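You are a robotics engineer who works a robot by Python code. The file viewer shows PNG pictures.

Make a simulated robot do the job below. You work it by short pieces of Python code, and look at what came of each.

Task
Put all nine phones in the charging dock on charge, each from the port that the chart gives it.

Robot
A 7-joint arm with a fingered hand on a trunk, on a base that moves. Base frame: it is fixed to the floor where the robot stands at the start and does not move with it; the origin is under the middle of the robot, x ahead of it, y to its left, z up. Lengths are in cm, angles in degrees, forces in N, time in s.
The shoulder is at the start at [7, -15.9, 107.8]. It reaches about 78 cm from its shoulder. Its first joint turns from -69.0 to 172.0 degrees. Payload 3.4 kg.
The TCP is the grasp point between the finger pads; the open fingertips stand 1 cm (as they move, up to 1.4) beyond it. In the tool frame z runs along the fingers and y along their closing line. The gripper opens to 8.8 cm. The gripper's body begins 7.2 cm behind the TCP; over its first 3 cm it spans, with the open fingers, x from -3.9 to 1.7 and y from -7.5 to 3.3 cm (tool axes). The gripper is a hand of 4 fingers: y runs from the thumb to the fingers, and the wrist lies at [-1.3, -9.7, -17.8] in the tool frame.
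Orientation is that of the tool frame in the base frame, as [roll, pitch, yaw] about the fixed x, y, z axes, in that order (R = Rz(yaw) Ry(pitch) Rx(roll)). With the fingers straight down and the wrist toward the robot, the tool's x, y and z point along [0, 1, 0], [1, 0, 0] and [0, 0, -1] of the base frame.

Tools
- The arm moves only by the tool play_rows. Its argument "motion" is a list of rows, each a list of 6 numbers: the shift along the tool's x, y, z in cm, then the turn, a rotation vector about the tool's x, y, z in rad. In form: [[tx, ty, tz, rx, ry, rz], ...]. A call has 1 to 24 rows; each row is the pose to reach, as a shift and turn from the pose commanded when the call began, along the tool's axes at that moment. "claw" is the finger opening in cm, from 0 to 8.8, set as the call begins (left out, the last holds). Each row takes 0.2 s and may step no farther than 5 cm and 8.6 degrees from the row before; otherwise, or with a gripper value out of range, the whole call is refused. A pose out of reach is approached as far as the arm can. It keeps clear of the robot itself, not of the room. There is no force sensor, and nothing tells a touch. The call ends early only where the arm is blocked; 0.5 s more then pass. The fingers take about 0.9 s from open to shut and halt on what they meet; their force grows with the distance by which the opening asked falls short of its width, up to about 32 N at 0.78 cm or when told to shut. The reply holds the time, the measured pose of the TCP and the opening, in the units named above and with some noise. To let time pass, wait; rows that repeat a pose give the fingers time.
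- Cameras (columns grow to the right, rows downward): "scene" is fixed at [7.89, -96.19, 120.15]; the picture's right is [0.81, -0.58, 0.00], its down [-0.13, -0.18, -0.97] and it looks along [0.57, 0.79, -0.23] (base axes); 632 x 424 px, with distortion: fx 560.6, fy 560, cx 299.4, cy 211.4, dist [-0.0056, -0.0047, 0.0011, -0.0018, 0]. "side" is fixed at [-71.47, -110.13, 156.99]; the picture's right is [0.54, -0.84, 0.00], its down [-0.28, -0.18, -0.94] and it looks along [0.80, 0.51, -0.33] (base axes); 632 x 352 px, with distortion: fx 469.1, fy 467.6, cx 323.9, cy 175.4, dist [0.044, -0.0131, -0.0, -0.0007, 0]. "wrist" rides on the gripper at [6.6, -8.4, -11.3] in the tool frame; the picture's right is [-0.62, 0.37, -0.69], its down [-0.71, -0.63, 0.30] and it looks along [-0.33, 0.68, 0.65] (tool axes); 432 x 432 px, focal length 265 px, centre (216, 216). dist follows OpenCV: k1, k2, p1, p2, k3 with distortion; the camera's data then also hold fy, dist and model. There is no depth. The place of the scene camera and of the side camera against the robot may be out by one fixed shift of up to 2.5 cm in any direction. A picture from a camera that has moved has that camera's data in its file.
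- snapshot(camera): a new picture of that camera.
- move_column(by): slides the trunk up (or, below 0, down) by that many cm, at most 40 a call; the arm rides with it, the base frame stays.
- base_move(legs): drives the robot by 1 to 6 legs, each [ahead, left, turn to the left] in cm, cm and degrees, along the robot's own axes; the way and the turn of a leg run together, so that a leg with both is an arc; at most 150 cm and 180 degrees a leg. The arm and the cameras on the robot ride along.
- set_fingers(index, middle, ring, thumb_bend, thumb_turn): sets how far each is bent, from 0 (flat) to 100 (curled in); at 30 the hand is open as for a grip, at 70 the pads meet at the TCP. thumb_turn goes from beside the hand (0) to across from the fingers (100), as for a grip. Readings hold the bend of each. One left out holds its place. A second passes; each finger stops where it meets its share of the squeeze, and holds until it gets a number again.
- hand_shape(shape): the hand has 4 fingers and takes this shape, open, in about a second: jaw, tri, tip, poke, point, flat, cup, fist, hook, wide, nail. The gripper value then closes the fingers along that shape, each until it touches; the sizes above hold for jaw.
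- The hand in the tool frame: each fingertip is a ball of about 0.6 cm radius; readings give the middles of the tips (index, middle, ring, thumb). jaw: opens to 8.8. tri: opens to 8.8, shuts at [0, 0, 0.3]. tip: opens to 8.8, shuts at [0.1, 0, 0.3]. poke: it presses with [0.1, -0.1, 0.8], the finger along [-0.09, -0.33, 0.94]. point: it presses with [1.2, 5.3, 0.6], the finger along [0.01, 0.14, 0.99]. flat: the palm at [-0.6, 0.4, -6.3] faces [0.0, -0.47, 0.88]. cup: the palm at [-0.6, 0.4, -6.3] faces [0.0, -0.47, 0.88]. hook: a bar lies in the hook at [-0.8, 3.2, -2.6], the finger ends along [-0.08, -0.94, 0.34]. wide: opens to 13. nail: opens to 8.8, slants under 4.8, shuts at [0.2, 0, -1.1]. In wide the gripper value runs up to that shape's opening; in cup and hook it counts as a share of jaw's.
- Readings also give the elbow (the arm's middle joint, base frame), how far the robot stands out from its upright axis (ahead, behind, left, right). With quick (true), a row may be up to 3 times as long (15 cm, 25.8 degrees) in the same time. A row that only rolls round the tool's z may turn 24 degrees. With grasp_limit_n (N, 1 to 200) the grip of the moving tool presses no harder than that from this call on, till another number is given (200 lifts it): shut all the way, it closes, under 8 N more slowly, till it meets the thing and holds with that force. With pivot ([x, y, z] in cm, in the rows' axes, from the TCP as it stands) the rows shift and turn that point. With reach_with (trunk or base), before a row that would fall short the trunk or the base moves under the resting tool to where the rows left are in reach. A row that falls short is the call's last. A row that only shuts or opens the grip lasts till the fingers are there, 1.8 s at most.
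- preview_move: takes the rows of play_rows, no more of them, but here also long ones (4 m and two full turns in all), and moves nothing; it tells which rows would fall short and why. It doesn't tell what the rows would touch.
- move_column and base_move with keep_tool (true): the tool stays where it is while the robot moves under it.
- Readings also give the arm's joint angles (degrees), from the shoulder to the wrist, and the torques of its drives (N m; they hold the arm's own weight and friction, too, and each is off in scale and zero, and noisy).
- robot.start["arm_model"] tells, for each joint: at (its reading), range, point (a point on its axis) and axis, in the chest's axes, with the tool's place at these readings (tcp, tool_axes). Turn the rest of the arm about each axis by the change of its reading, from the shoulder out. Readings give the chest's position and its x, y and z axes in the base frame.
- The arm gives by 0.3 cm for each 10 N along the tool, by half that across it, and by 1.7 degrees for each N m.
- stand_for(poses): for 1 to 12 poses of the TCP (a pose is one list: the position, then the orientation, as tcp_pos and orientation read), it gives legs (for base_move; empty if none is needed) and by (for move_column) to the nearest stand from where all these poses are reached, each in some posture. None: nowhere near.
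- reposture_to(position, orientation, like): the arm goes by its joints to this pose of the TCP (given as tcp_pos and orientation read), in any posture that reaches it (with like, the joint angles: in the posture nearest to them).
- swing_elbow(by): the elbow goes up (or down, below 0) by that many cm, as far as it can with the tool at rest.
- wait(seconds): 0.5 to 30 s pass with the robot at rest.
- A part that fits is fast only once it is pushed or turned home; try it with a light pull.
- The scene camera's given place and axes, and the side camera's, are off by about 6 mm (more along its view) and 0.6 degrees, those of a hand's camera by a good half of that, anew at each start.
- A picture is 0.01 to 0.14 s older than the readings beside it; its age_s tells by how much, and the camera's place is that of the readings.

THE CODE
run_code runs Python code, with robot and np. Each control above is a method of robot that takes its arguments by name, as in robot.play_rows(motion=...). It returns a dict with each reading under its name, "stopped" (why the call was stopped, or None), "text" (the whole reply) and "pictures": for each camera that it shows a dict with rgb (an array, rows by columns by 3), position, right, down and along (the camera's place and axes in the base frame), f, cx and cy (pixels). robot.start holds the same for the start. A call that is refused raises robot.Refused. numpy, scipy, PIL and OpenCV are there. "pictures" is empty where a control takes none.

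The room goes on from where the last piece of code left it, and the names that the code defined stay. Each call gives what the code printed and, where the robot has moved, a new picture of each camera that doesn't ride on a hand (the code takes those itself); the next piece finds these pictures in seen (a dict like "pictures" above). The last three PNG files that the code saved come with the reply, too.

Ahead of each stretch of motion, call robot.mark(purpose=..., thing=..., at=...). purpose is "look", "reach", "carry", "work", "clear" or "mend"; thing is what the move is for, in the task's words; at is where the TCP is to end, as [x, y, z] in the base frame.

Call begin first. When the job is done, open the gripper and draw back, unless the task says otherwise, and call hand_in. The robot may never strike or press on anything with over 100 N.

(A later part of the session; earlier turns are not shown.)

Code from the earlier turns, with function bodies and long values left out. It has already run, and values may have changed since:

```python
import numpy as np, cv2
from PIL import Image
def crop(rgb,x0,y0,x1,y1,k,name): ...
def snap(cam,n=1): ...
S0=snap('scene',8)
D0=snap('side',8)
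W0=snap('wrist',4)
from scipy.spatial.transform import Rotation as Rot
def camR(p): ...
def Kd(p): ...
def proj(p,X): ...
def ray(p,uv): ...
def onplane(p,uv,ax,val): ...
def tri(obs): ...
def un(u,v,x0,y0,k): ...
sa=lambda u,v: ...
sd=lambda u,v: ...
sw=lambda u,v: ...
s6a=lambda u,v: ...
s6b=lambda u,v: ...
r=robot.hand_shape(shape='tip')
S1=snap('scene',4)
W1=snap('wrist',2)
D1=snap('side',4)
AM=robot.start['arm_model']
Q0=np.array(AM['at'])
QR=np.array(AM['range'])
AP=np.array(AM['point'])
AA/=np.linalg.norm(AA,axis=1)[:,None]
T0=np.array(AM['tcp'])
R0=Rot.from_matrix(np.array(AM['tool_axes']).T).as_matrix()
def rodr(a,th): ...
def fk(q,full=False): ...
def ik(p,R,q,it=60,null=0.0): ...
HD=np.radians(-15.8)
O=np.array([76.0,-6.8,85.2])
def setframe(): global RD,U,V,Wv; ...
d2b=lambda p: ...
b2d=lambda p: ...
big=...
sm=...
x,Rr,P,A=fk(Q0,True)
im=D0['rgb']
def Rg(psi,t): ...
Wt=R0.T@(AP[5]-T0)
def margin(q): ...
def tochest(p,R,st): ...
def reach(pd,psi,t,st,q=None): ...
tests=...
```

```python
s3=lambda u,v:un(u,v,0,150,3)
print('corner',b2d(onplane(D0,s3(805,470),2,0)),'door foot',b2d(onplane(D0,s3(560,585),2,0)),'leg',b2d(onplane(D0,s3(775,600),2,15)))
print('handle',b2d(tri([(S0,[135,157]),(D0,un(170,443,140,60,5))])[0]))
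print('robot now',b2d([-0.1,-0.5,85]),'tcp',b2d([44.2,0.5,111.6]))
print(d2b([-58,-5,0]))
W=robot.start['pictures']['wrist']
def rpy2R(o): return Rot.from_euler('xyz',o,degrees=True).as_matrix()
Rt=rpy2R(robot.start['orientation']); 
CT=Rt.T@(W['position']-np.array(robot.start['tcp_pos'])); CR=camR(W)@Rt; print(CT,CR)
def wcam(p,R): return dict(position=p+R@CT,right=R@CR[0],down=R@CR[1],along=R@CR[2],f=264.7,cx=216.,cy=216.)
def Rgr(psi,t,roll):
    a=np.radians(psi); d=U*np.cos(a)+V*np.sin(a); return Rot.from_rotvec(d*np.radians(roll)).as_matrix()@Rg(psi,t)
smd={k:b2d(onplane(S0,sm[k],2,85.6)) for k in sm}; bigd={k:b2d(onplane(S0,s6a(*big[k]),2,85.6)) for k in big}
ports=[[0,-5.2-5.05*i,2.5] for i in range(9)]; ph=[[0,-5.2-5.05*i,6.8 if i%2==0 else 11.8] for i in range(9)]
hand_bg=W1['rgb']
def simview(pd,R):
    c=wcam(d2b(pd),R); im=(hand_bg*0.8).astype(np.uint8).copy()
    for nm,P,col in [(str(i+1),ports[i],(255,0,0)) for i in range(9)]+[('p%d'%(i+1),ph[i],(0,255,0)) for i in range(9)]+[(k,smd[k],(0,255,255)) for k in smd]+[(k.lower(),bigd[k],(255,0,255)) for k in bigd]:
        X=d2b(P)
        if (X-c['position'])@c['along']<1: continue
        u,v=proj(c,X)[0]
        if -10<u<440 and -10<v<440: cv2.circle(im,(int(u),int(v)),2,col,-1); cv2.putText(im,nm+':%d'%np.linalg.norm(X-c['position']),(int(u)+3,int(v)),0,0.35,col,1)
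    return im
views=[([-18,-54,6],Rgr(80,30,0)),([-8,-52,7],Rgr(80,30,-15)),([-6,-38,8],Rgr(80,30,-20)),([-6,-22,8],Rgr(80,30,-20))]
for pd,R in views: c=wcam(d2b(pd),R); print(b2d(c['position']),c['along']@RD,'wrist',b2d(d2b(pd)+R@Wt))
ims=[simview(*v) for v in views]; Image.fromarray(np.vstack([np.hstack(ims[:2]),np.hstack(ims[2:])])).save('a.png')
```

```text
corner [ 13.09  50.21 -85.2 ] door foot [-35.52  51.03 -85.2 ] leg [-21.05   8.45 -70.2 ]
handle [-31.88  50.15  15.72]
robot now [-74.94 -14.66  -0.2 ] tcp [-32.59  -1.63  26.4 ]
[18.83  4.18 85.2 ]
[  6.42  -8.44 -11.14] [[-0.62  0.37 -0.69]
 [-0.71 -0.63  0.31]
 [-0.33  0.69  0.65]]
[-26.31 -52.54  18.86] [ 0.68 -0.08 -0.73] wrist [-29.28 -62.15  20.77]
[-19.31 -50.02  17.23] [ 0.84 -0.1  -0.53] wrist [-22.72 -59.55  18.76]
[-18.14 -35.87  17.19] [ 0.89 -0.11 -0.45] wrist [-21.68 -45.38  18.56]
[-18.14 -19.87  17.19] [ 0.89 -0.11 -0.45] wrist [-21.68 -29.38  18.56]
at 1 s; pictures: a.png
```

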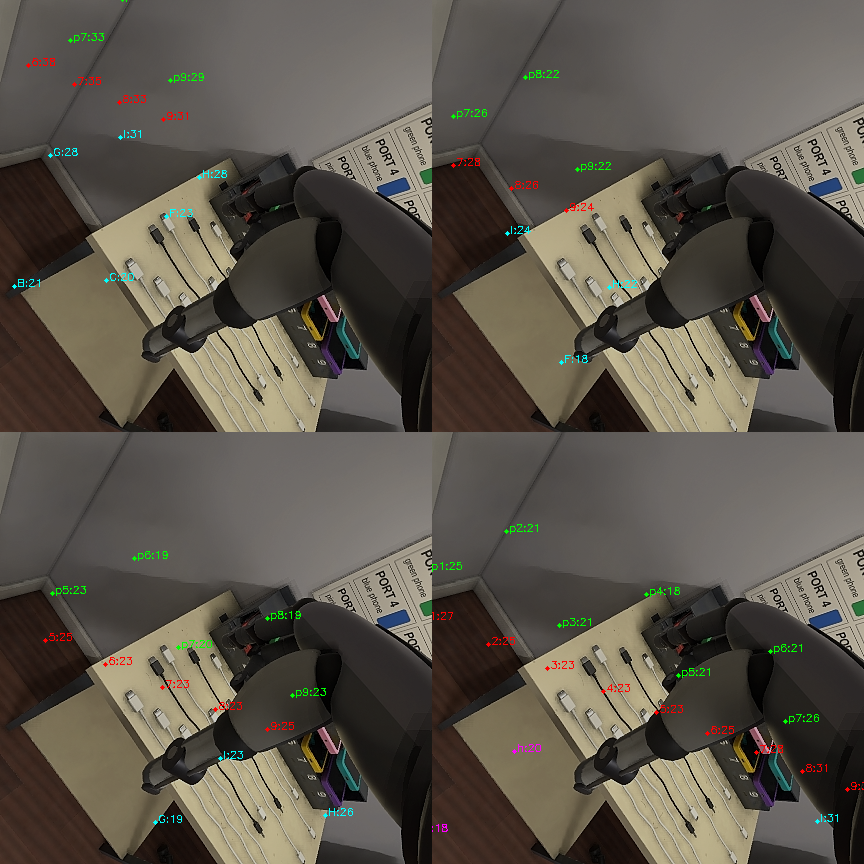

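```python
np.set_printoptions(precision=4)
for i in range(6):
    p=robot.snapshot(camera='wrist')['pictures']['wrist']; print(p['position'],p['right'],p['along'],p['age_s'])
print(W0['position'],W1['position'])
np.set_printoptions(precision=2)
print(robot.stand_for(poses=[list(d2b(pd))+list(Rot.from_matrix(Rg(psi,t)).as_euler('xyz',degrees=True)) for k,(pd,psi,t) in list(tests.items())[:10]]))
print([m for m in dir(robot) if not m.startswith('_')])
```

```text
[ 35.74   6.88 122.76] [ 0.3661 -0.6217  0.6923] [ 0.6849 -0.3236 -0.6528] 0.081
[ 35.74   6.88 122.76] [ 0.3661 -0.6217  0.6923] [ 0.6849 -0.3236 -0.6528] 0.081
[ 35.74   6.88 122.76] [ 0.3661 -0.6217  0.6923] [ 0.6849 -0.3236 -0.6528] 0.081
[ 35.74   6.88 122.76] [ 0.3661 -0.6217  0.6923] [ 0.6849 -0.3236 -0.6528] 0.081
[ 35.74   6.88 122.76] [ 0.3661 -0.6217  0.6923] [ 0.6849 -0.3236 -0.6528] 0.081
[ 35.74   6.88 122.76] [ 0.3661 -0.6217  0.6923] [ 0.6849 -0.3236 -0.6528] 0.081
[ 35.77   6.89 122.72] [ 35.74   6.88 122.76]
{'stopped': None, 'text': 'legs: [[22.5, -7.5, 0.0]]\nby: 10.0', 'legs': [[22.5, -7.5, 0.0]], 'by': 10.0, 'pictures': {}}
['Refused', 'start']
at 1 s; pictures: scene, side
```

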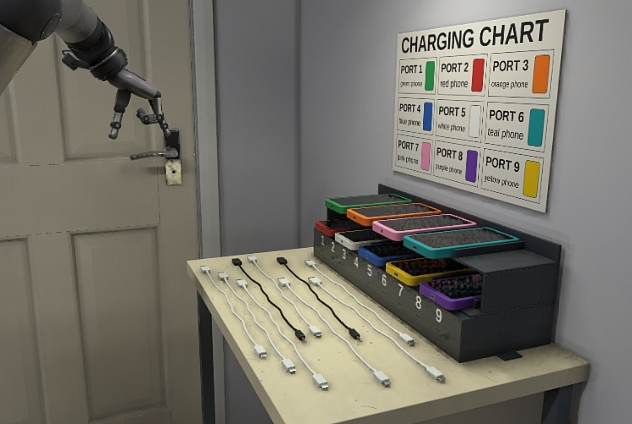

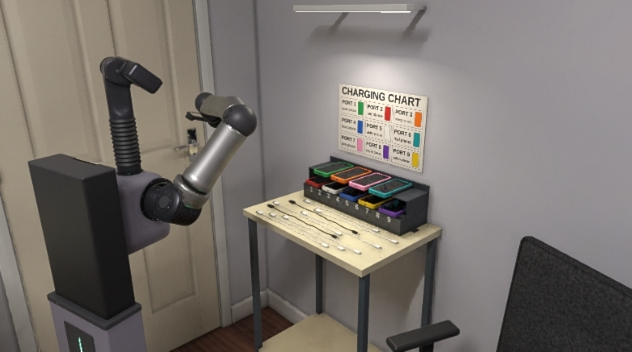

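```python
LOG=[]
def upd(r):
    global last
    last=r; LOG.append({k:v for k,v in r.items() if k not in('pictures','text')})
    return r
def meas(r=None):
    r=r or last; return np.array(r['tcp_pos'],float),rpy2R(r['orientation'])
def show(r=None):
    r=r or last; p,R=meas(r)
    print('t',r['t'],'stop',r['stopped'],'tcp(dock)',b2d(p),'open',r['opening'],'q',r['joint angles'],'tips',r['fingertips'][0],r['fingertips'][3])
robot.mark(purpose="reach",thing="stand before the charging dock",at=list(d2b([-13.8,-4.5,26.4])))
r=upd(robot.base_move(legs=[[18.1,7.2,-15.8]])); print(r['text'])
r=upd(robot.move_column(by=11.5,keep_tool=True)); print(r['text']); show()
Wa=snap('wrist',2); crop(Wa['rgb'],0,0,432,432,2,'a.png')
```

```text
t: 3.1
tcp_pos: [61.25, -6.82, 111.77]
orientation: [180.0, -0.2, 74.3]
opening: 8.8
shape: tip
bend: [31.0, 93.0, 95.0, 30.0, 97.0]
fingertips: [[0.05, 4.84, 0.22], [-0.81, -0.26, -3.96], [-2.05, -0.6, -4.67], [-0.03, -4.94, 0.1]]
joint angles: [149.7, 28.2, 66.1, 108.2, 105.7, 72.4, -106.7]
joint torques: [9.01, 0.08, 4.07, -3.47, -0.34, -0.13, 0.05]
elbow: [31.49, -26.64, 129.51]
trunk travel left (down, up): [-70.0, 14.0]
robot x, y, heading: [18.56, 4.5, -15.8]
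stands out: [49.9, 25.2, 26.1, 33.7]
chest position: [18.61, 4.7, 107.68]
chest axes: [[0.9625, -0.2712, -0.0001], [0.2712, 0.9625, 0.001], [-0.0002, -0.0009, 1.0]]
t: 5.5
tcp_pos: [61.44, -6.88, 111.43]
orientation: [-179.9, -0.2, 74.3]
opening: 8.8
shape: tip
bend: [31.0, 93.0, 95.0, 30.0, 97.0]
fingertips: [[0.05, 4.84, 0.22], [-0.81, -0.26, -3.96], [-2.05, -0.6, -4.67], [-0.03, -4.94, 0.1]]
joint angles: [142.8, 26.8, 57.4, 121.4, 89.4, 61.2, -89.2]
joint torques: [9.15, -0.3, 4.02, -2.88, -0.35, -0.01, 0.04]
elbow: [34.34, -27.15, 139.07]
trunk travel left (down, up): [-81.5, 2.5]
robot x, y, heading: [18.56, 4.51, -15.8]
stands out: [49.9, 25.2, 26.1, 33.4]
chest position: [18.77, 4.58, 119.27]
chest axes: [[0.9625, -0.2712, -0.0005], [0.2712, 0.9625, 0.0008], [0.0002, -0.0009, 1.0]]
t 5.5 stop None tcp(dock) [-13.99  -4.04  26.23] open 8.8 q [142.8, 26.8, 57.4, 121.4, 89.4, 61.2, -89.2] tips [0.05, 4.84, 0.22] [-0.03, -4.94, 0.1]
at 5 s; pictures: scene, side, a.png
```

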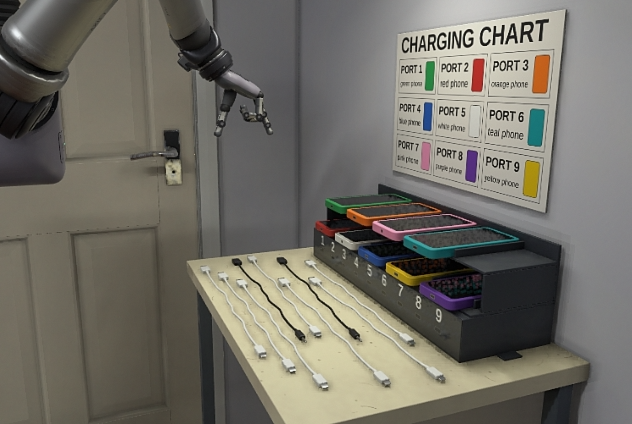

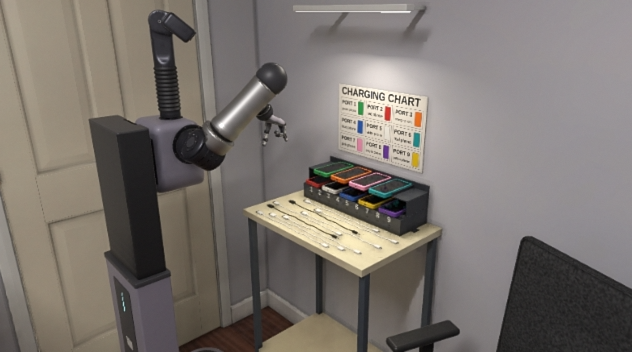

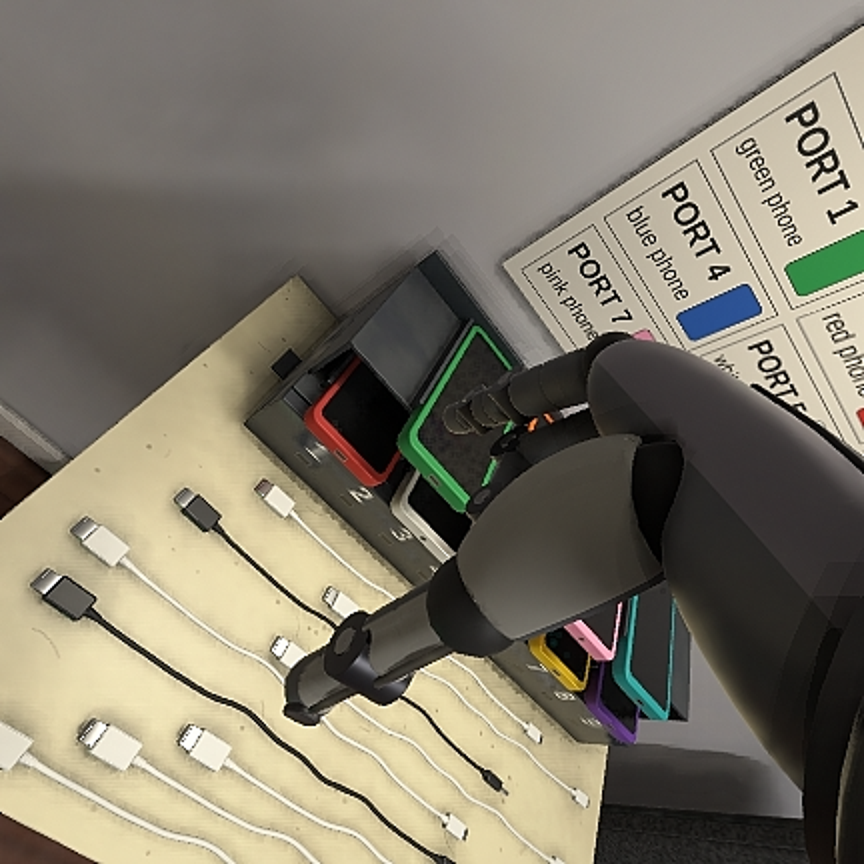

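```python
from scipy.spatial.transform import Slerp
from scipy.interpolate import PchipInterpolator
CMD=None
def plan(wps,start,step=4.0,astep=7.5,smooth=True,ease=True):
    "wps: list of (p_base,R). returns list of poses on a smooth path"
    P=np.array([start[0]]+[w[0] for w in wps]); Rs=Rot.from_matrix(np.array([start[1]]+[w[1] for w in wps]))
    seg=[max(np.linalg.norm(P[i+1]-P[i])/step,np.degrees((Rs[i+1]*Rs[i].inv()).magnitude())/astep,1e-3) for i in range(len(wps))]
    s=np.r_[0,np.cumsum(seg)]
    f=PchipInterpolator(s,b2d(P)) if smooth and len(wps)>1 else (lambda x:np.stack([np.interp(x,s,b2d(P)[:,j]) for j in range(3)],-1))
    sl=Slerp(s,Rs); n=max(1,int(np.ceil(s[-1]-1e-6)))
    while True:
        w=np.ones(n)
        if ease and n>=4: w[0]=0.6; w[-1]=0.5
        x=np.clip(np.cumsum(w)/w.sum()*s[-1],0,s[-1]); pp=d2b(f(x)); rr=sl(x)
        dp=np.linalg.norm(np.diff(np.vstack([P[0],pp]),axis=0),axis=1).max()
        ra=Rot.concatenate([Rs[0],rr]); da=np.degrees((ra[1:]*ra[:-1].inv()).magnitude()).max()
        if dp<=min(4.85,step*1.2) and da<=min(8.3,astep*1.2): break
        n+=1
    return [(pp[i],rr[i].as_matrix()) for i in range(n)]
def rows_of(poses,start):
    p0,R0_=start
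    return [[float(x) for x in np.r_[R0_.T@(p-p0),Rot.from_matrix(R0_.T@R).as_rotvec()]] for p,R in poses]
def go(wps,claw=None,step=4.0,astep=7.5,chain=False,smooth=True,ease=True,hold=0,**kw):
    global CMD
    start=CMD if (chain and CMD is not None) else meas()
    poses=plan(wps,start,step,astep,smooth,ease); poses+= [poses[-1]]*hold
    k=int(np.ceil(len(poses)/24)); n=int(np.ceil(len(poses)/k))
    for i in range(0,len(poses),n):
        ch=poses[i:i+n]; a=dict(motion=rows_of(ch,start),**kw)
        if claw is not None and i==0: a['claw']=claw
        r=upd(robot.play_rows(**a)); start=ch[-1]; CMD=start
        if r['stopped']: print('STOPPED',r['stopped'],r['text'][:400]); CMD=None; break
    p,R=meas(); 
    print('rows',len(poses),'t',r['t'],'tcp',b2d(p),'err',(p-wps[-1][0])@RD,'ang %.2f'%np.degrees(Rot.from_matrix(R@wps[-1][1].T).magnitude()),'open',r['opening'],'q',np.round(r['joint angles']).astype(int).tolist())
    return r
def preview(wps):
    st=meas(); poses=plan(wps,st,12,25,True,False)[:24]
    print(robot.preview_move(motion=rows_of(poses,st))['text'])
views=[([-17,-49,4],Rgr(90,15,0)),([-5.5,-49,7],Rgr(85,25,-18)),([-5.5,-34,8],Rgr(85,25,-18)),([-5.5,-19,8],Rgr(85,25,-18))]
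ims=[simview(*v) for v in views]; Image.fromarray(np.vstack([np.hstack(ims[:2]),np.hstack(ims[2:])])).save('a.png')
preview([(d2b(p),R) for p,R in views])
```

```text
every row is in reach
fingertips at the last pose, as now bent (base frame): [[61.6, -53.9, 93.7], [55.2, -54.1, 95.5], [54.4, -55.4, 95.5], [52.7, -50.6, 90.9]]
at 5 s; pictures: scene, side, a.png
```

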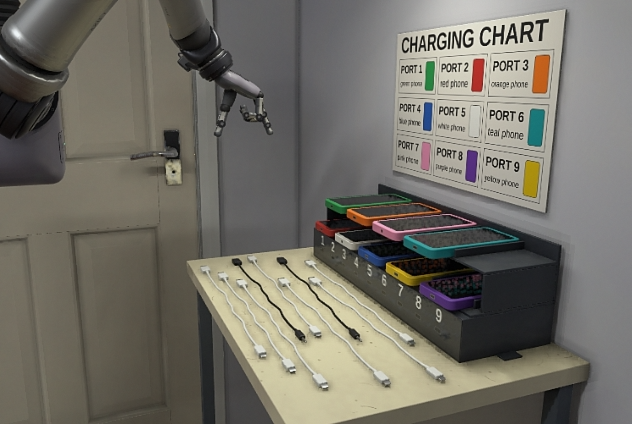

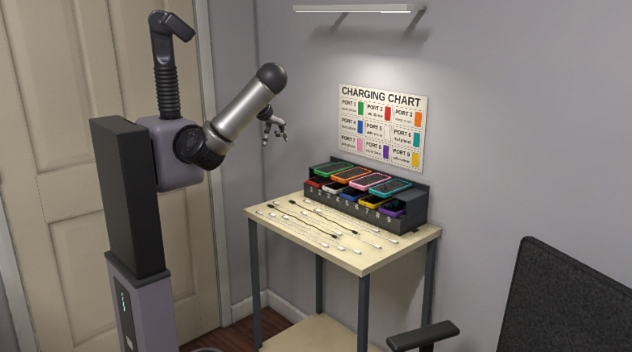

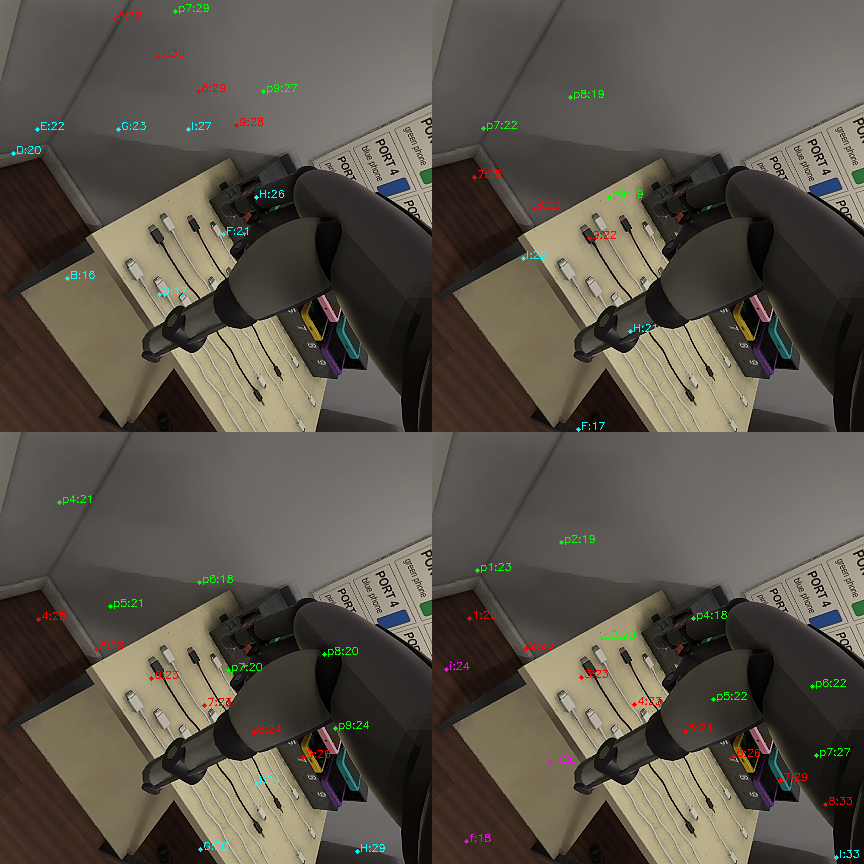

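```python
v1=([-18.5,-51.5,4.5],Rgr(98,15,0))
c=wcam(d2b(v1[0]),v1[1]); print({k:proj(c,d2b(smd[k]))[0].round(0).tolist() for k in smd})
robot.mark(purpose="look",thing="the cables' small plugs",at=list(d2b(v1[0])))
r=go([(d2b(v1[0]),v1[1])],claw=2.6); show()
V1=snap('wrist',6); crop(V1['rgb'],0,0,432,432,3,'a.png')
```

```text
{'A': [-45.0, 183.0], 'B': [60.0, 221.0], 'C': [142.0, 252.0], 'D': [33.0, 115.0], 'E': [58.0, 100.0], 'F': [214.0, 214.0], 'G': [129.0, 111.0], 'H': [253.0, 190.0], 'I': [196.0, 122.0]}
rows 14 t 10.1 tcp [-18.72 -51.51   4.93] err [-0.22 -0.01  0.43] ang 0.16 open 2.62 q [147, 59, -33, 84, 37, -39, -96]
t 10.1 stop None tcp(dock) [-18.72 -51.51   4.93] open 2.62 q [146.9, 58.9, -33.0, 83.9, 36.6, -38.8, -95.8] tips [0.12, 1.85, 0.28] [-0.01, -2.03, 0.32]
at 10 s; pictures: scene, side, a.png
```

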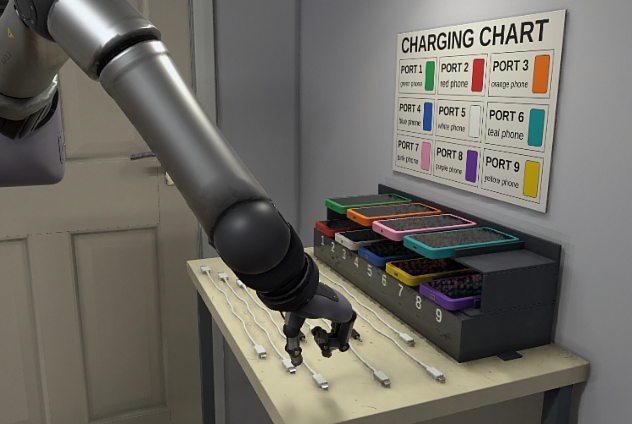

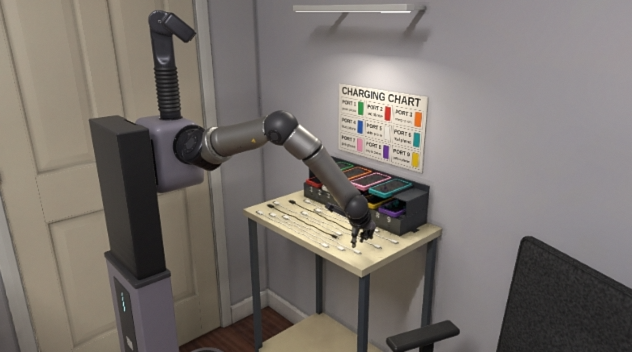

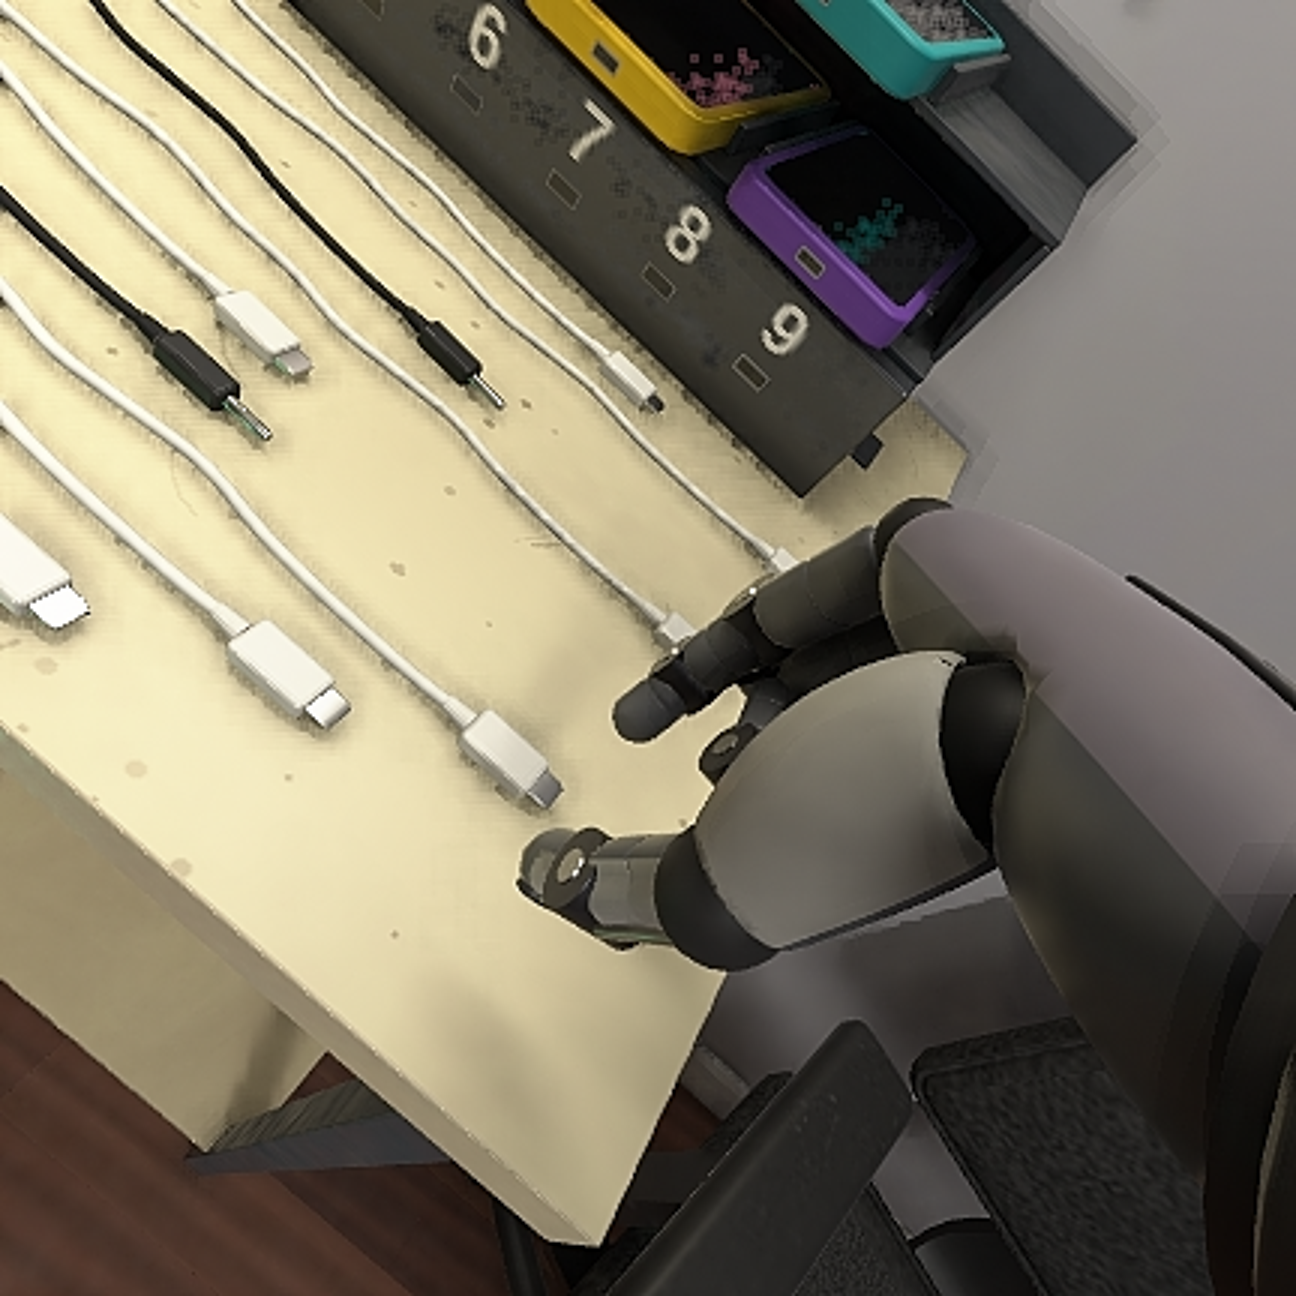

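```python
robot.mark(purpose="look",thing="dock ports and phone sockets",at=list(d2b([-5.5,-19,8])))
r=go([(d2b([-6,-51,7]),Rgr(85,25,-18))]); V2=snap('wrist',6)
r=go([(d2b([-6,-35,8]),Rgr(85,25,-18))]); V3=snap('wrist',6)
r=go([(d2b([-6,-19,8]),Rgr(85,25,-18))]); V4=snap('wrist',6)
for v,n in((V2,'a'),(V3,'b'),(V4,'c')): crop(v['rgb'],0,0,432,432,3,n+'.png')
```

```text
rows 4 t 11.4 tcp [ -5.94 -50.93   6.86] err [ 0.06  0.07 -0.14] ang 0.16 open 2.62 q [121, 68, 6, 67, 46, -36, -94]
rows 5 t 12.9 tcp [ -6.01 -34.98   8.05] err [-0.01  0.02  0.05] ang 0.15 open 2.62 q [118, 83, 33, 103, 46, 2, -111]
rows 5 t 14.4 tcp [ -5.91 -18.89   8.05] err [0.09 0.11 0.05] ang 0.29 open 2.62 q [80, 70, 74, 119, 8, 32, -71]
at 14 s; pictures: scene, side, a.png, b.png, c.png
```

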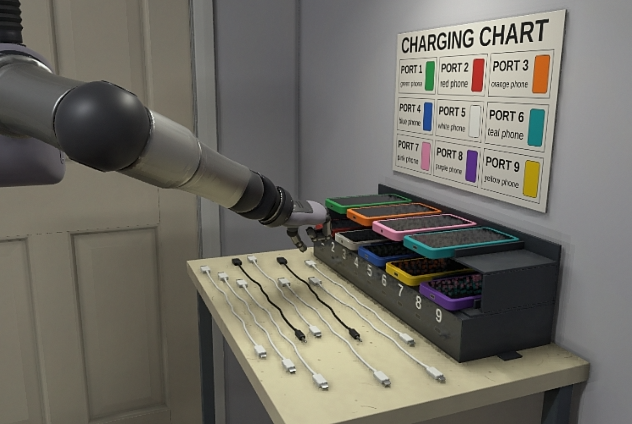

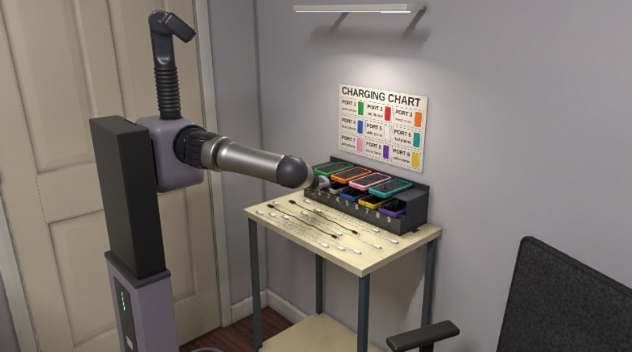

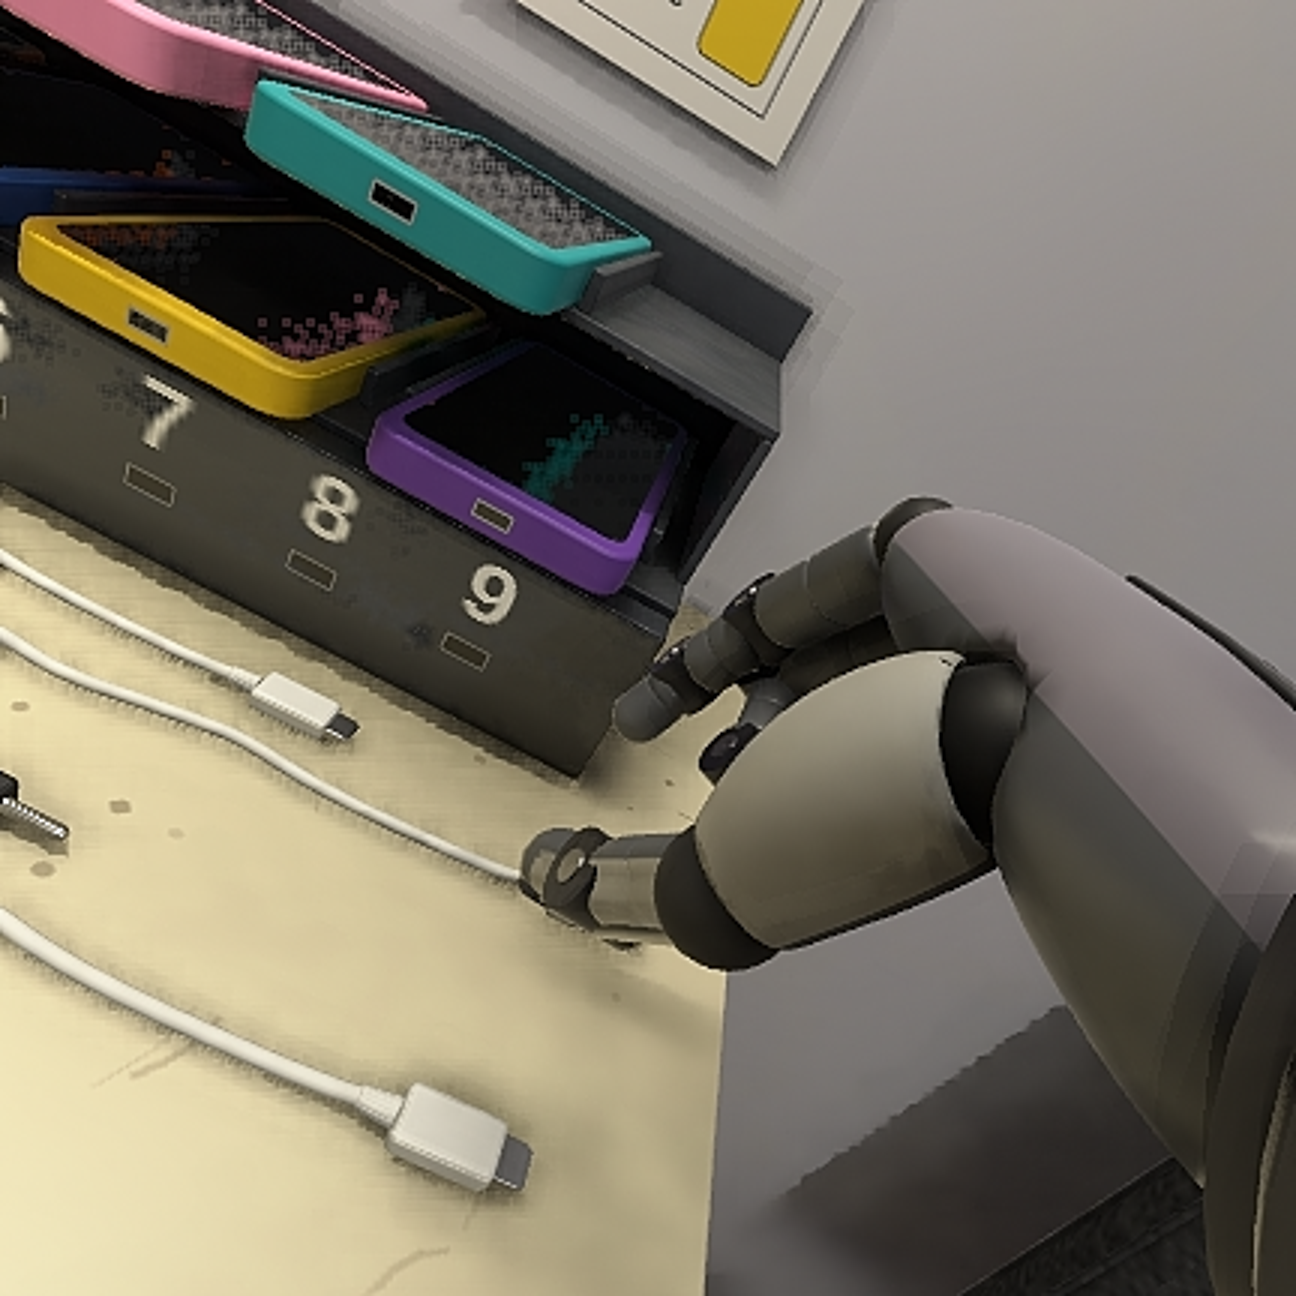

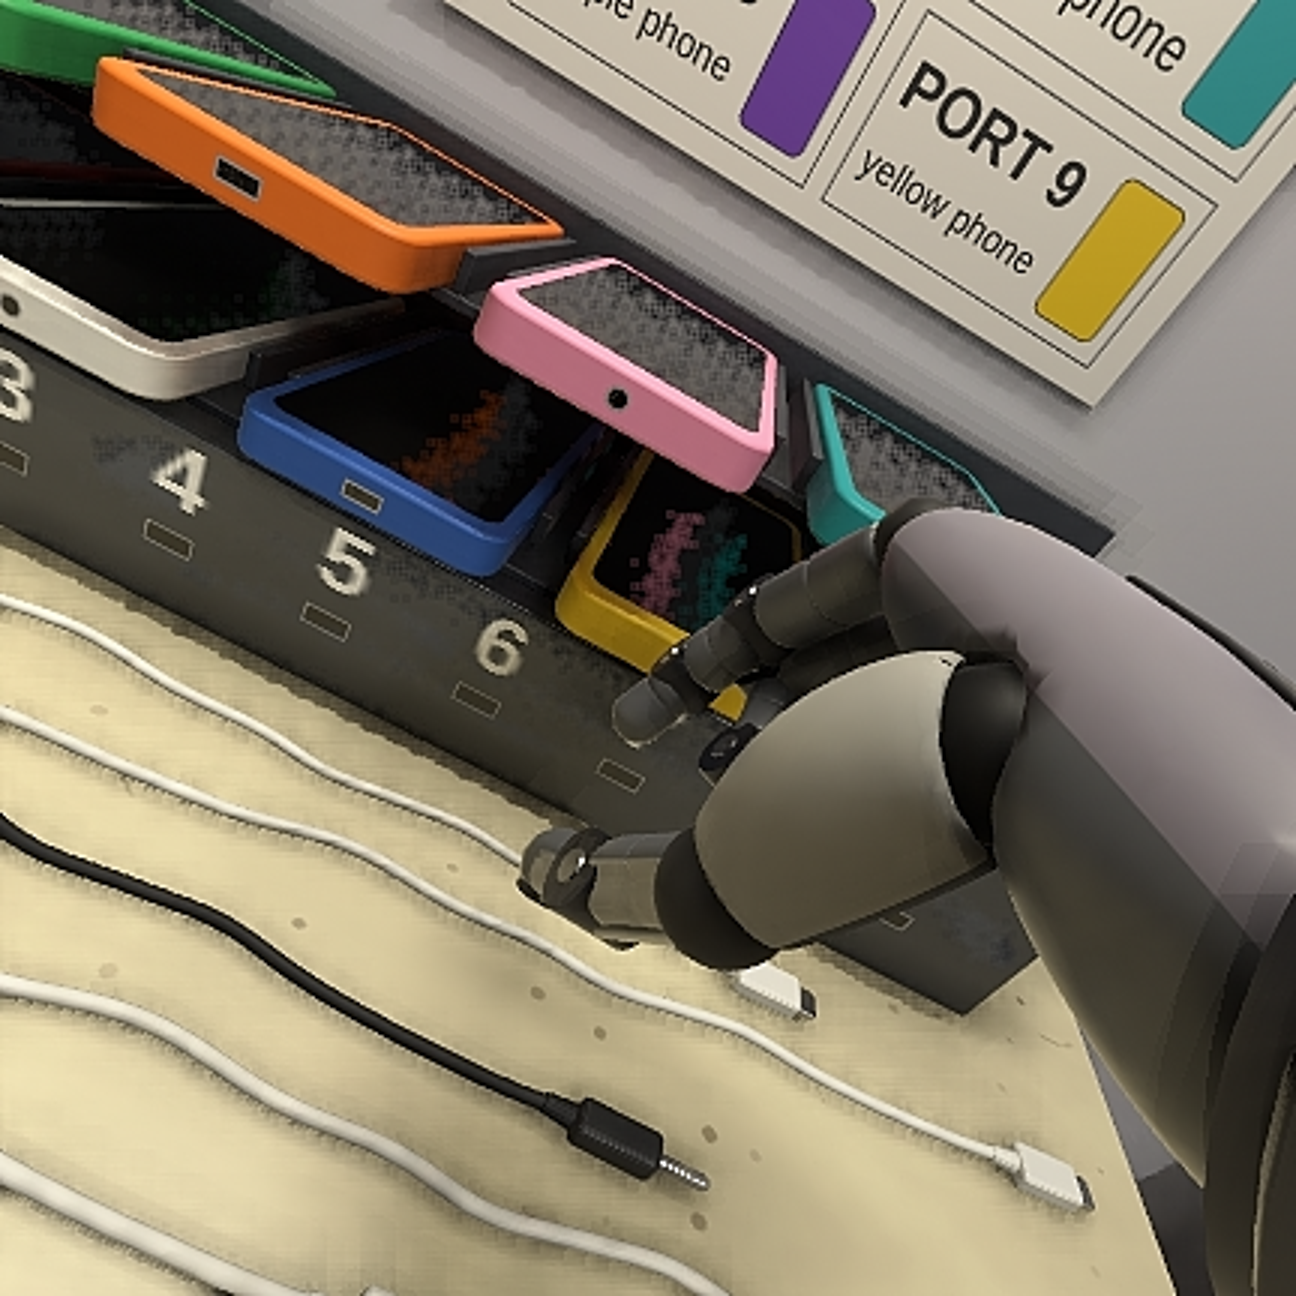

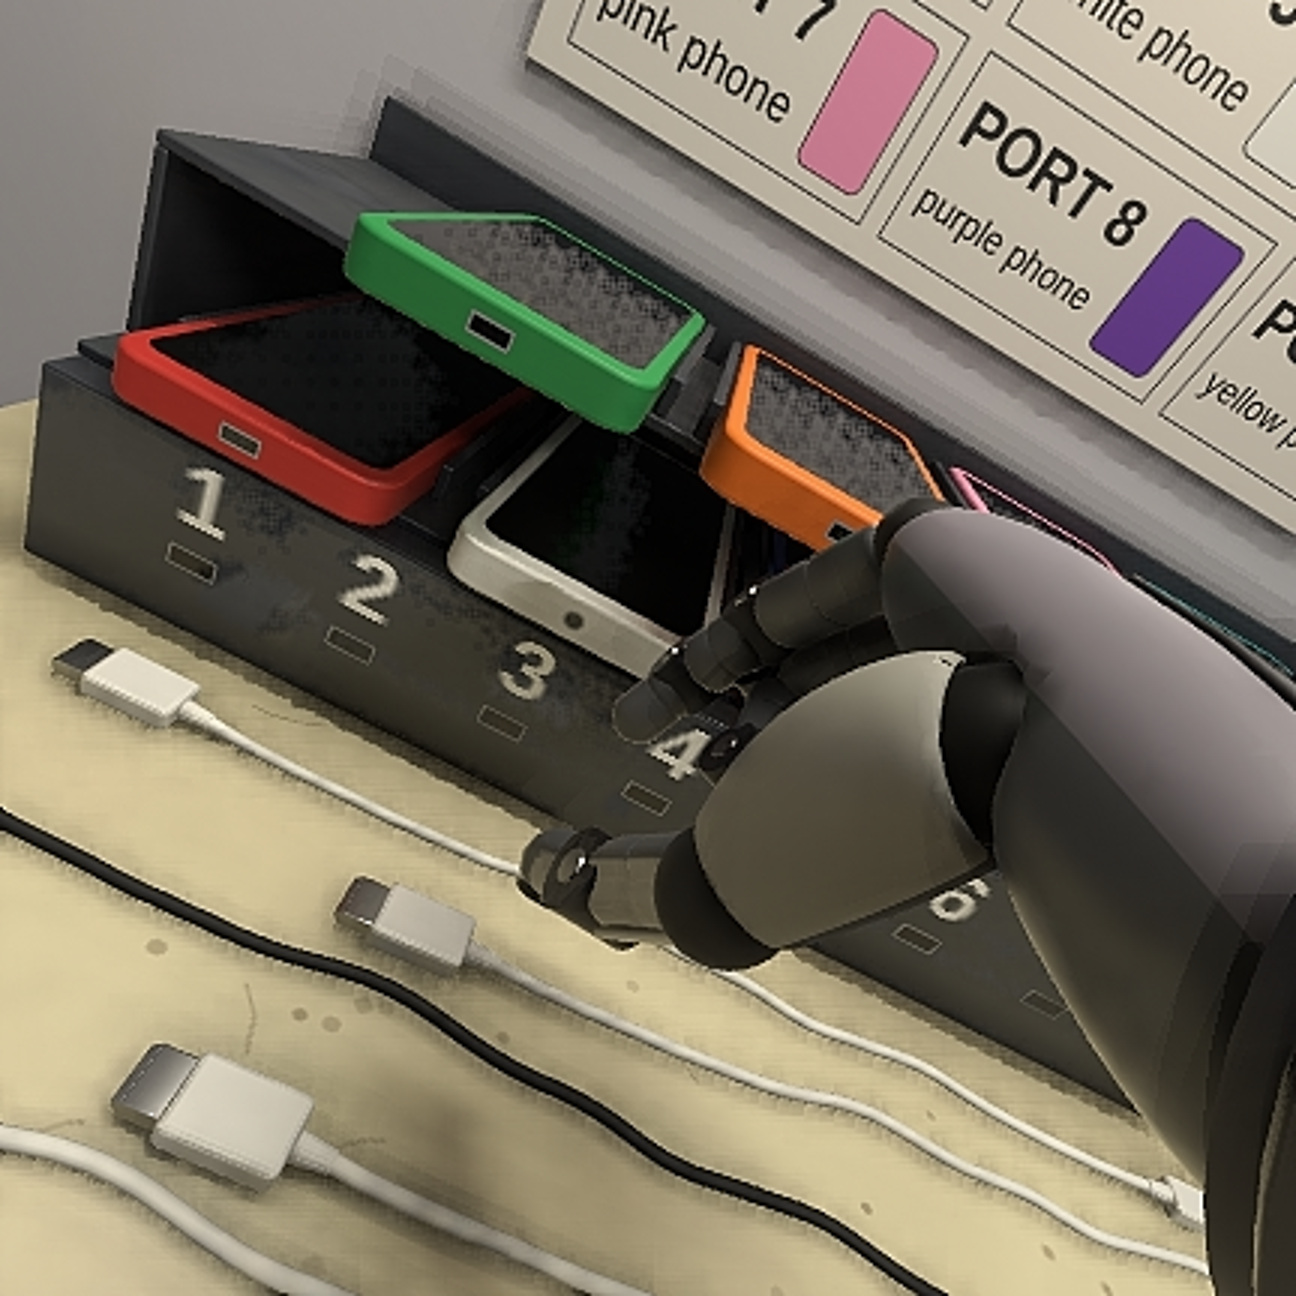

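```python
from scipy.ndimage import map_coordinates, gaussian_filter
from scipy.optimize import minimize
u3=lambda u,v:un(u,v,0,0,3)
PIC={'V1':V1,'V2':V2,'V3':V3,'V4':V4,'Wa':Wa,'S':S0}
raw={'V1':dict(D6=(467,92),D7=(563,189),D8=(658,282),D9=(751,372),P7=(606,57),P9=(810,262),FR=(802,498)),
'V2':dict(D7=(150,485),D8=(311,569),D9=(465,651),P7=(148,325),P8=(393,201),P9=(492,514),FR=(578,779)),
'V3':dict(D4=(168,539),D5=(326,622),D6=(476,699),D7=(620,775),P3=(10,305),P4=(237,177),P5=(362,495),P6=(618,398),FR=(963,1014)),
'V4':dict(D1=(191,564),D2=(350,645),D3=(501,722),D4=(646,798),D6=(917,938),D7=(1043,1004),P1=(239,439),P2=(489,329),P3=(573,620),FL=(25,549)),
'Wa':dict(D1=(305,456),D2=(347,497),D3=(387,536),P1=(337,451),P2=(432,481),P3=(423,540)),
'S':dict(D4=(335,560),D5=(413,612),D6=(503,673),D7=(599,742),D8=(707,816),D9=(824,898),P1=(128,293),P2=(190,157),P3=(251,369),P4=(326,223),P5=(398,457),P6=(491,304),P7=(575,563),P8=(689,402),P9=(794,695),FR=(957,1097),FL=(85,455))}
OBS={n:{k:(s6b if n=='S' else sw if n=='Wa' else u3)(*v) for k,v in d.items()} for n,d in raw.items()}
for k in ['D%d'%i for i in range(1,10)]+['P%d'%i for i in range(1,10)]+['FR']:
    o=[(PIC[n],OBS[n][k]) for n in OBS if n!='S' and k in OBS[n]]
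    if len(o)>1: X,e=tri(o); print(k,b2d(X),e)
def rectify(p,cen,ax1,ax2,w,h,res):
    a=np.arange(-w/2,w/2,res)+res/2; b=np.arange(-h/2,h/2,res)+res/2; A,B=np.meshgrid(a,b)
    uv=proj(p,cen+A.reshape(-1,1)*ax1+B.reshape(-1,1)*ax2).astype(np.float32)
    return cv2.remap(p['rgb'],uv[:,0].reshape(A.shape),uv[:,1].reshape(A.shape),cv2.INTER_CUBIC)
tiles=[]
for n,k in [('V2','D9'),('V2','D8'),('V4','D1'),('V4','D2'),('V4','P1'),('V4','P2'),('V4','P3'),('V3','P4'),('V3','P5'),('V3','P6'),('V2','P7'),('V2','P8'),('V2','P9'),('V3','D5'),('V3','D4'),('V3','D6')]:
    o,v=ray(PIC[n],OBS[n][k]); X=o+v*((O-o)@U-0.0)/(v@U)
    t=rectify(PIC[n],X,-V,-Wv,3,2,0.01).copy(); cv2.putText(t,k,(3,20),0,0.7,(255,255,0),2); tiles.append(t)
Image.fromarray(np.vstack([np.hstack(tiles[i:i+4]) for i in range(0,16,4)])).save('a.png')
```

```text
D1 [ 1.37 -6.11  2.26] [[1.2, -0.6], [-0.6, 0.2]]
D2 [  1.61 -11.12   2.1 ] [[0.6, -0.3], [-0.3, 0.1]]
D3 [  1.72 -16.22   2.09] [[0.4, -0.2], [-0.2, 0.1]]
D4 [  1.3  -21.24   2.52] [[-0.6, 0.9], [0.5, -0.9]]
D6 [  1.49 -31.23   2.52] [[-0.4, -0.0], [-0.0, 1.1], [0.3, -1.3]]
D7 [  1.62 -36.25   2.43] [[0.1, 0.1], [-0.6, -0.2], [-0.0, 1.3], [0.0, -1.3]]
D8 [  1.88 -41.18   2.34] [[0.0, -0.0], [0.0, 0.0]]
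D9 [  1.73 -46.21   2.49] [[0.2, 0.1], [-0.2, -0.1]]
P1 [ 0.76 -6.74  6.87] [[-1.6, 0.7], [0.9, -0.2]]
P2 [  0.41 -11.76  12.71] [[-2.2, 0.9], [1.2, 0.0]]
P3 [  0.56 -16.64   7.17] [[-1.6, 1.2], [-0.1, -0.2], [0.8, -0.3]]
P7 [  1.04 -35.86   7.13] [[0.0, 0.3], [-0.1, -0.4]]
P9 [  1.29 -45.39   7.08] [[0.0, -0.0], [0.1, 0.1]]
FR [  2.25 -51.17  -0.16] [[0.2, 0.1], [0.0, -0.5], [-0.2, 0.5]]
at 14 s; pictures: a.png
```

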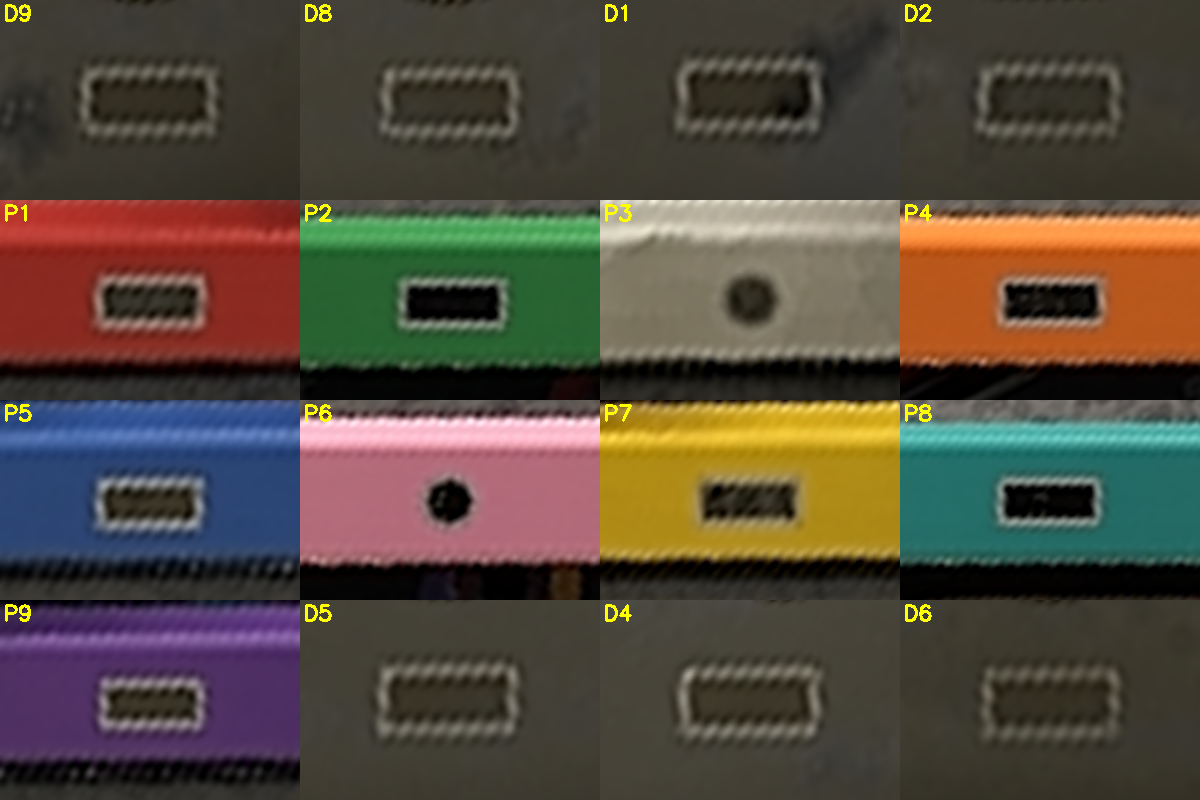

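```python
def gray(p): return p['f32'].mean(2) if 'f32' in p else p['rgb'].astype(float).mean(2)
def rim_pts(w,h,n=10):
    a=np.linspace(-w/2,w/2,2*n); b=np.linspace(-h/2,h/2,n)
    return np.vstack([np.c_[a,0*a+h/2],np.c_[a,0*a-h/2],np.c_[0*b+w/2,b],np.c_[0*b-w/2,b]])
def refine(p,uv,kind,uface):
    o,v=ray(p,uv); X=o+v*((O-o)@U+uface)/(v@U)
    if kind=='D': g=gray(p); q=rim_pts(1.38,0.62); sg=1
    elif kind=='C': g=p['f32'].min(2); q=rim_pts(1.03,0.46); sg=1
    else:
        g=gray(p); th=np.linspace(0,6.283,24,endpoint=False); q=np.vstack([r*np.c_[np.cos(th),np.sin(th)] for r in(0.12,0.17,0.21)]); sg=-1
    g=gaussian_filter(g,0.5); P=proj(p,X+q[:,:1]*V+q[:,1:]*Wv); 
    f=lambda d:-sg*map_coordinates(g,[P[:,1]+d[1],P[:,0]+d[0]],order=3,mode='nearest').mean()
    best=min(((f((a,b)),a,b) for a in(-1,0,1) for b in(-1,0,1)))
    res=minimize(f,best[1:],method='Nelder-Mead',options=dict(xatol=0.02,fatol=0.01,initial_simplex=np.array(best[1:])+np.array([[0,0],[.4,0],[0,.4]])))
    return np.array(uv)+res.x
kind=lambda k:'D' if k[0]=='D' else 'R' if k in('P3','P6') else 'C'
OB2={}
for n in OBS:
    OB2[n]={}
    for k,uv in OBS[n].items():
        if k[0] in 'DP' and n not in('S','Wa'):
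            OB2[n][k]=refine(PIC[n],uv,kind(k),1.5 if k[0]=='D' else 0.8)
        else: OB2[n][k]=uv
    print(n,{k:(OB2[n][k]-OBS[n][k]).round(1).tolist() for k in OB2[n] if k[0] in 'DP' and n not in('S','Wa')})
for i,p in ((-4,V1),(-3,V2),(-2,V3),(-1,V4),(-5,Wa)):
    x,R=meas(LOG[i]); print(R.T@(p['position']-x),np.degrees(Rot.from_matrix((camR(p)@R)@CR.T).as_rotvec()))
```

```text
V1 {'D6': [-0.3, 0.7], 'D7': [-0.0, -0.0], 'D8': [-0.1, -0.2], 'D9': [-0.3, 0.1], 'P7': [-0.3, 0.3], 'P9': [-0.2, 0.0]}
V2 {'D7': [-0.3, -0.1], 'D8': [-0.1, 0.2], 'D9': [-0.2, 0.0], 'P7': [-0.3, 0.1], 'P8': [-0.2, 0.2], 'P9': [0.0, 0.6]}
V3 {'D4': [-0.1, 0.1], 'D5': [-0.2, -0.1], 'D6': [-0.0, 0.3], 'D7': [-0.1, -0.0], 'P3': [-0.1, 0.1], 'P4': [0.1, 0.4], 'P5': [-0.2, 0.4], 'P6': [-0.2, 0.1]}
V4 {'D1': [0.0, -0.5], 'D2': [-0.1, -0.1], 'D3': [0.0, 0.4], 'D4': [-0.0, 0.0], 'D6': [-0.1, 0.2], 'D7': [0.3, 0.1], 'P1': [0.0, 0.3], 'P2': [0.2, 0.7], 'P3': [0.1, 0.1]}
Wa {}
S {}
[  6.53  -8.34 -11.13] [0.09 0.15 0.08]
[  6.5   -8.54 -11.12] [0.04 0.02 0.14]
[  6.51  -8.44 -11.25] [-0.02  0.12  0.03]
[  6.49  -8.59 -11.36] [0.24 0.02 0.11]
[  6.6   -8.53 -11.24] [ 0.04 -0.05  0.1 ]
at 14 s; pictures: none, as the robot has not moved
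```

```python
np.set_printoptions(precision=3)
print('last',last['tcp_pos'],last['orientation'],last['chest position'],last['joint angles'], V4['position'])
for i in range(3):
    r=upd(robot.wait(seconds=0.5)); p=snap('wrist'); x,R=meas()
    xf,Rf=fk(np.array(r['joint angles'])); Rc=np.array(r['chest axes']).T
    print(r['t'],r['tcp_pos'],r['orientation'],r['chest position'],p['position'],R.T@(p['position']-x),'fk',Rc@xf+r['chest position'],r['joint angles'])
print(np.abs(snap('wrist',6)['f32']-V4['f32']).mean())
print(cv2.phaseCorrelate(gray(snap('wrist',6))[:200,:250].astype(np.float32),gray(V4)[:200,:250].astype(np.float32)))
```

```text
last [65.17, -23.37, 93.25] [160.1, -23.9, 77.6] [18.75, 4.56, 119.27] [79.9, 70.3, 73.6, 118.8, 7.5, 32.0, -71.2] [ 54.1  -18.08 102.97]
14.9 [65.15, -23.35, 93.25] [160.1, -23.7, 77.5] [18.74, 4.55, 119.27] [ 54.09 -18.09 102.97] [  6.417  -8.569 -11.396] fk [ 65.132 -23.266  93.413] [79.9, 70.3, 73.5, 118.7, 7.6, 31.9, -71.2]
15.4 [65.15, -23.37, 93.25] [160.1, -23.7, 77.5] [18.74, 4.55, 119.27] [ 54.08 -18.1  102.97] [  6.424  -8.581 -11.397] fk [ 65.112 -23.349  93.412] [79.9, 70.4, 73.5, 118.7, 7.6, 31.9, -71.2]
15.9 [65.15, -23.38, 93.24] [160.1, -23.7, 77.5] [18.74, 4.55, 119.27] [ 54.08 -18.1  102.97] [  6.437  -8.582 -11.402] fk [ 65.112 -23.349  93.412] [79.9, 70.4, 73.5, 118.7, 7.6, 31.9, -71.2]
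7.9361444
((-0.31850952298850643, 0.003438268886327478), 0.9796236994934082)
at 16 s; pictures: scene, side
```

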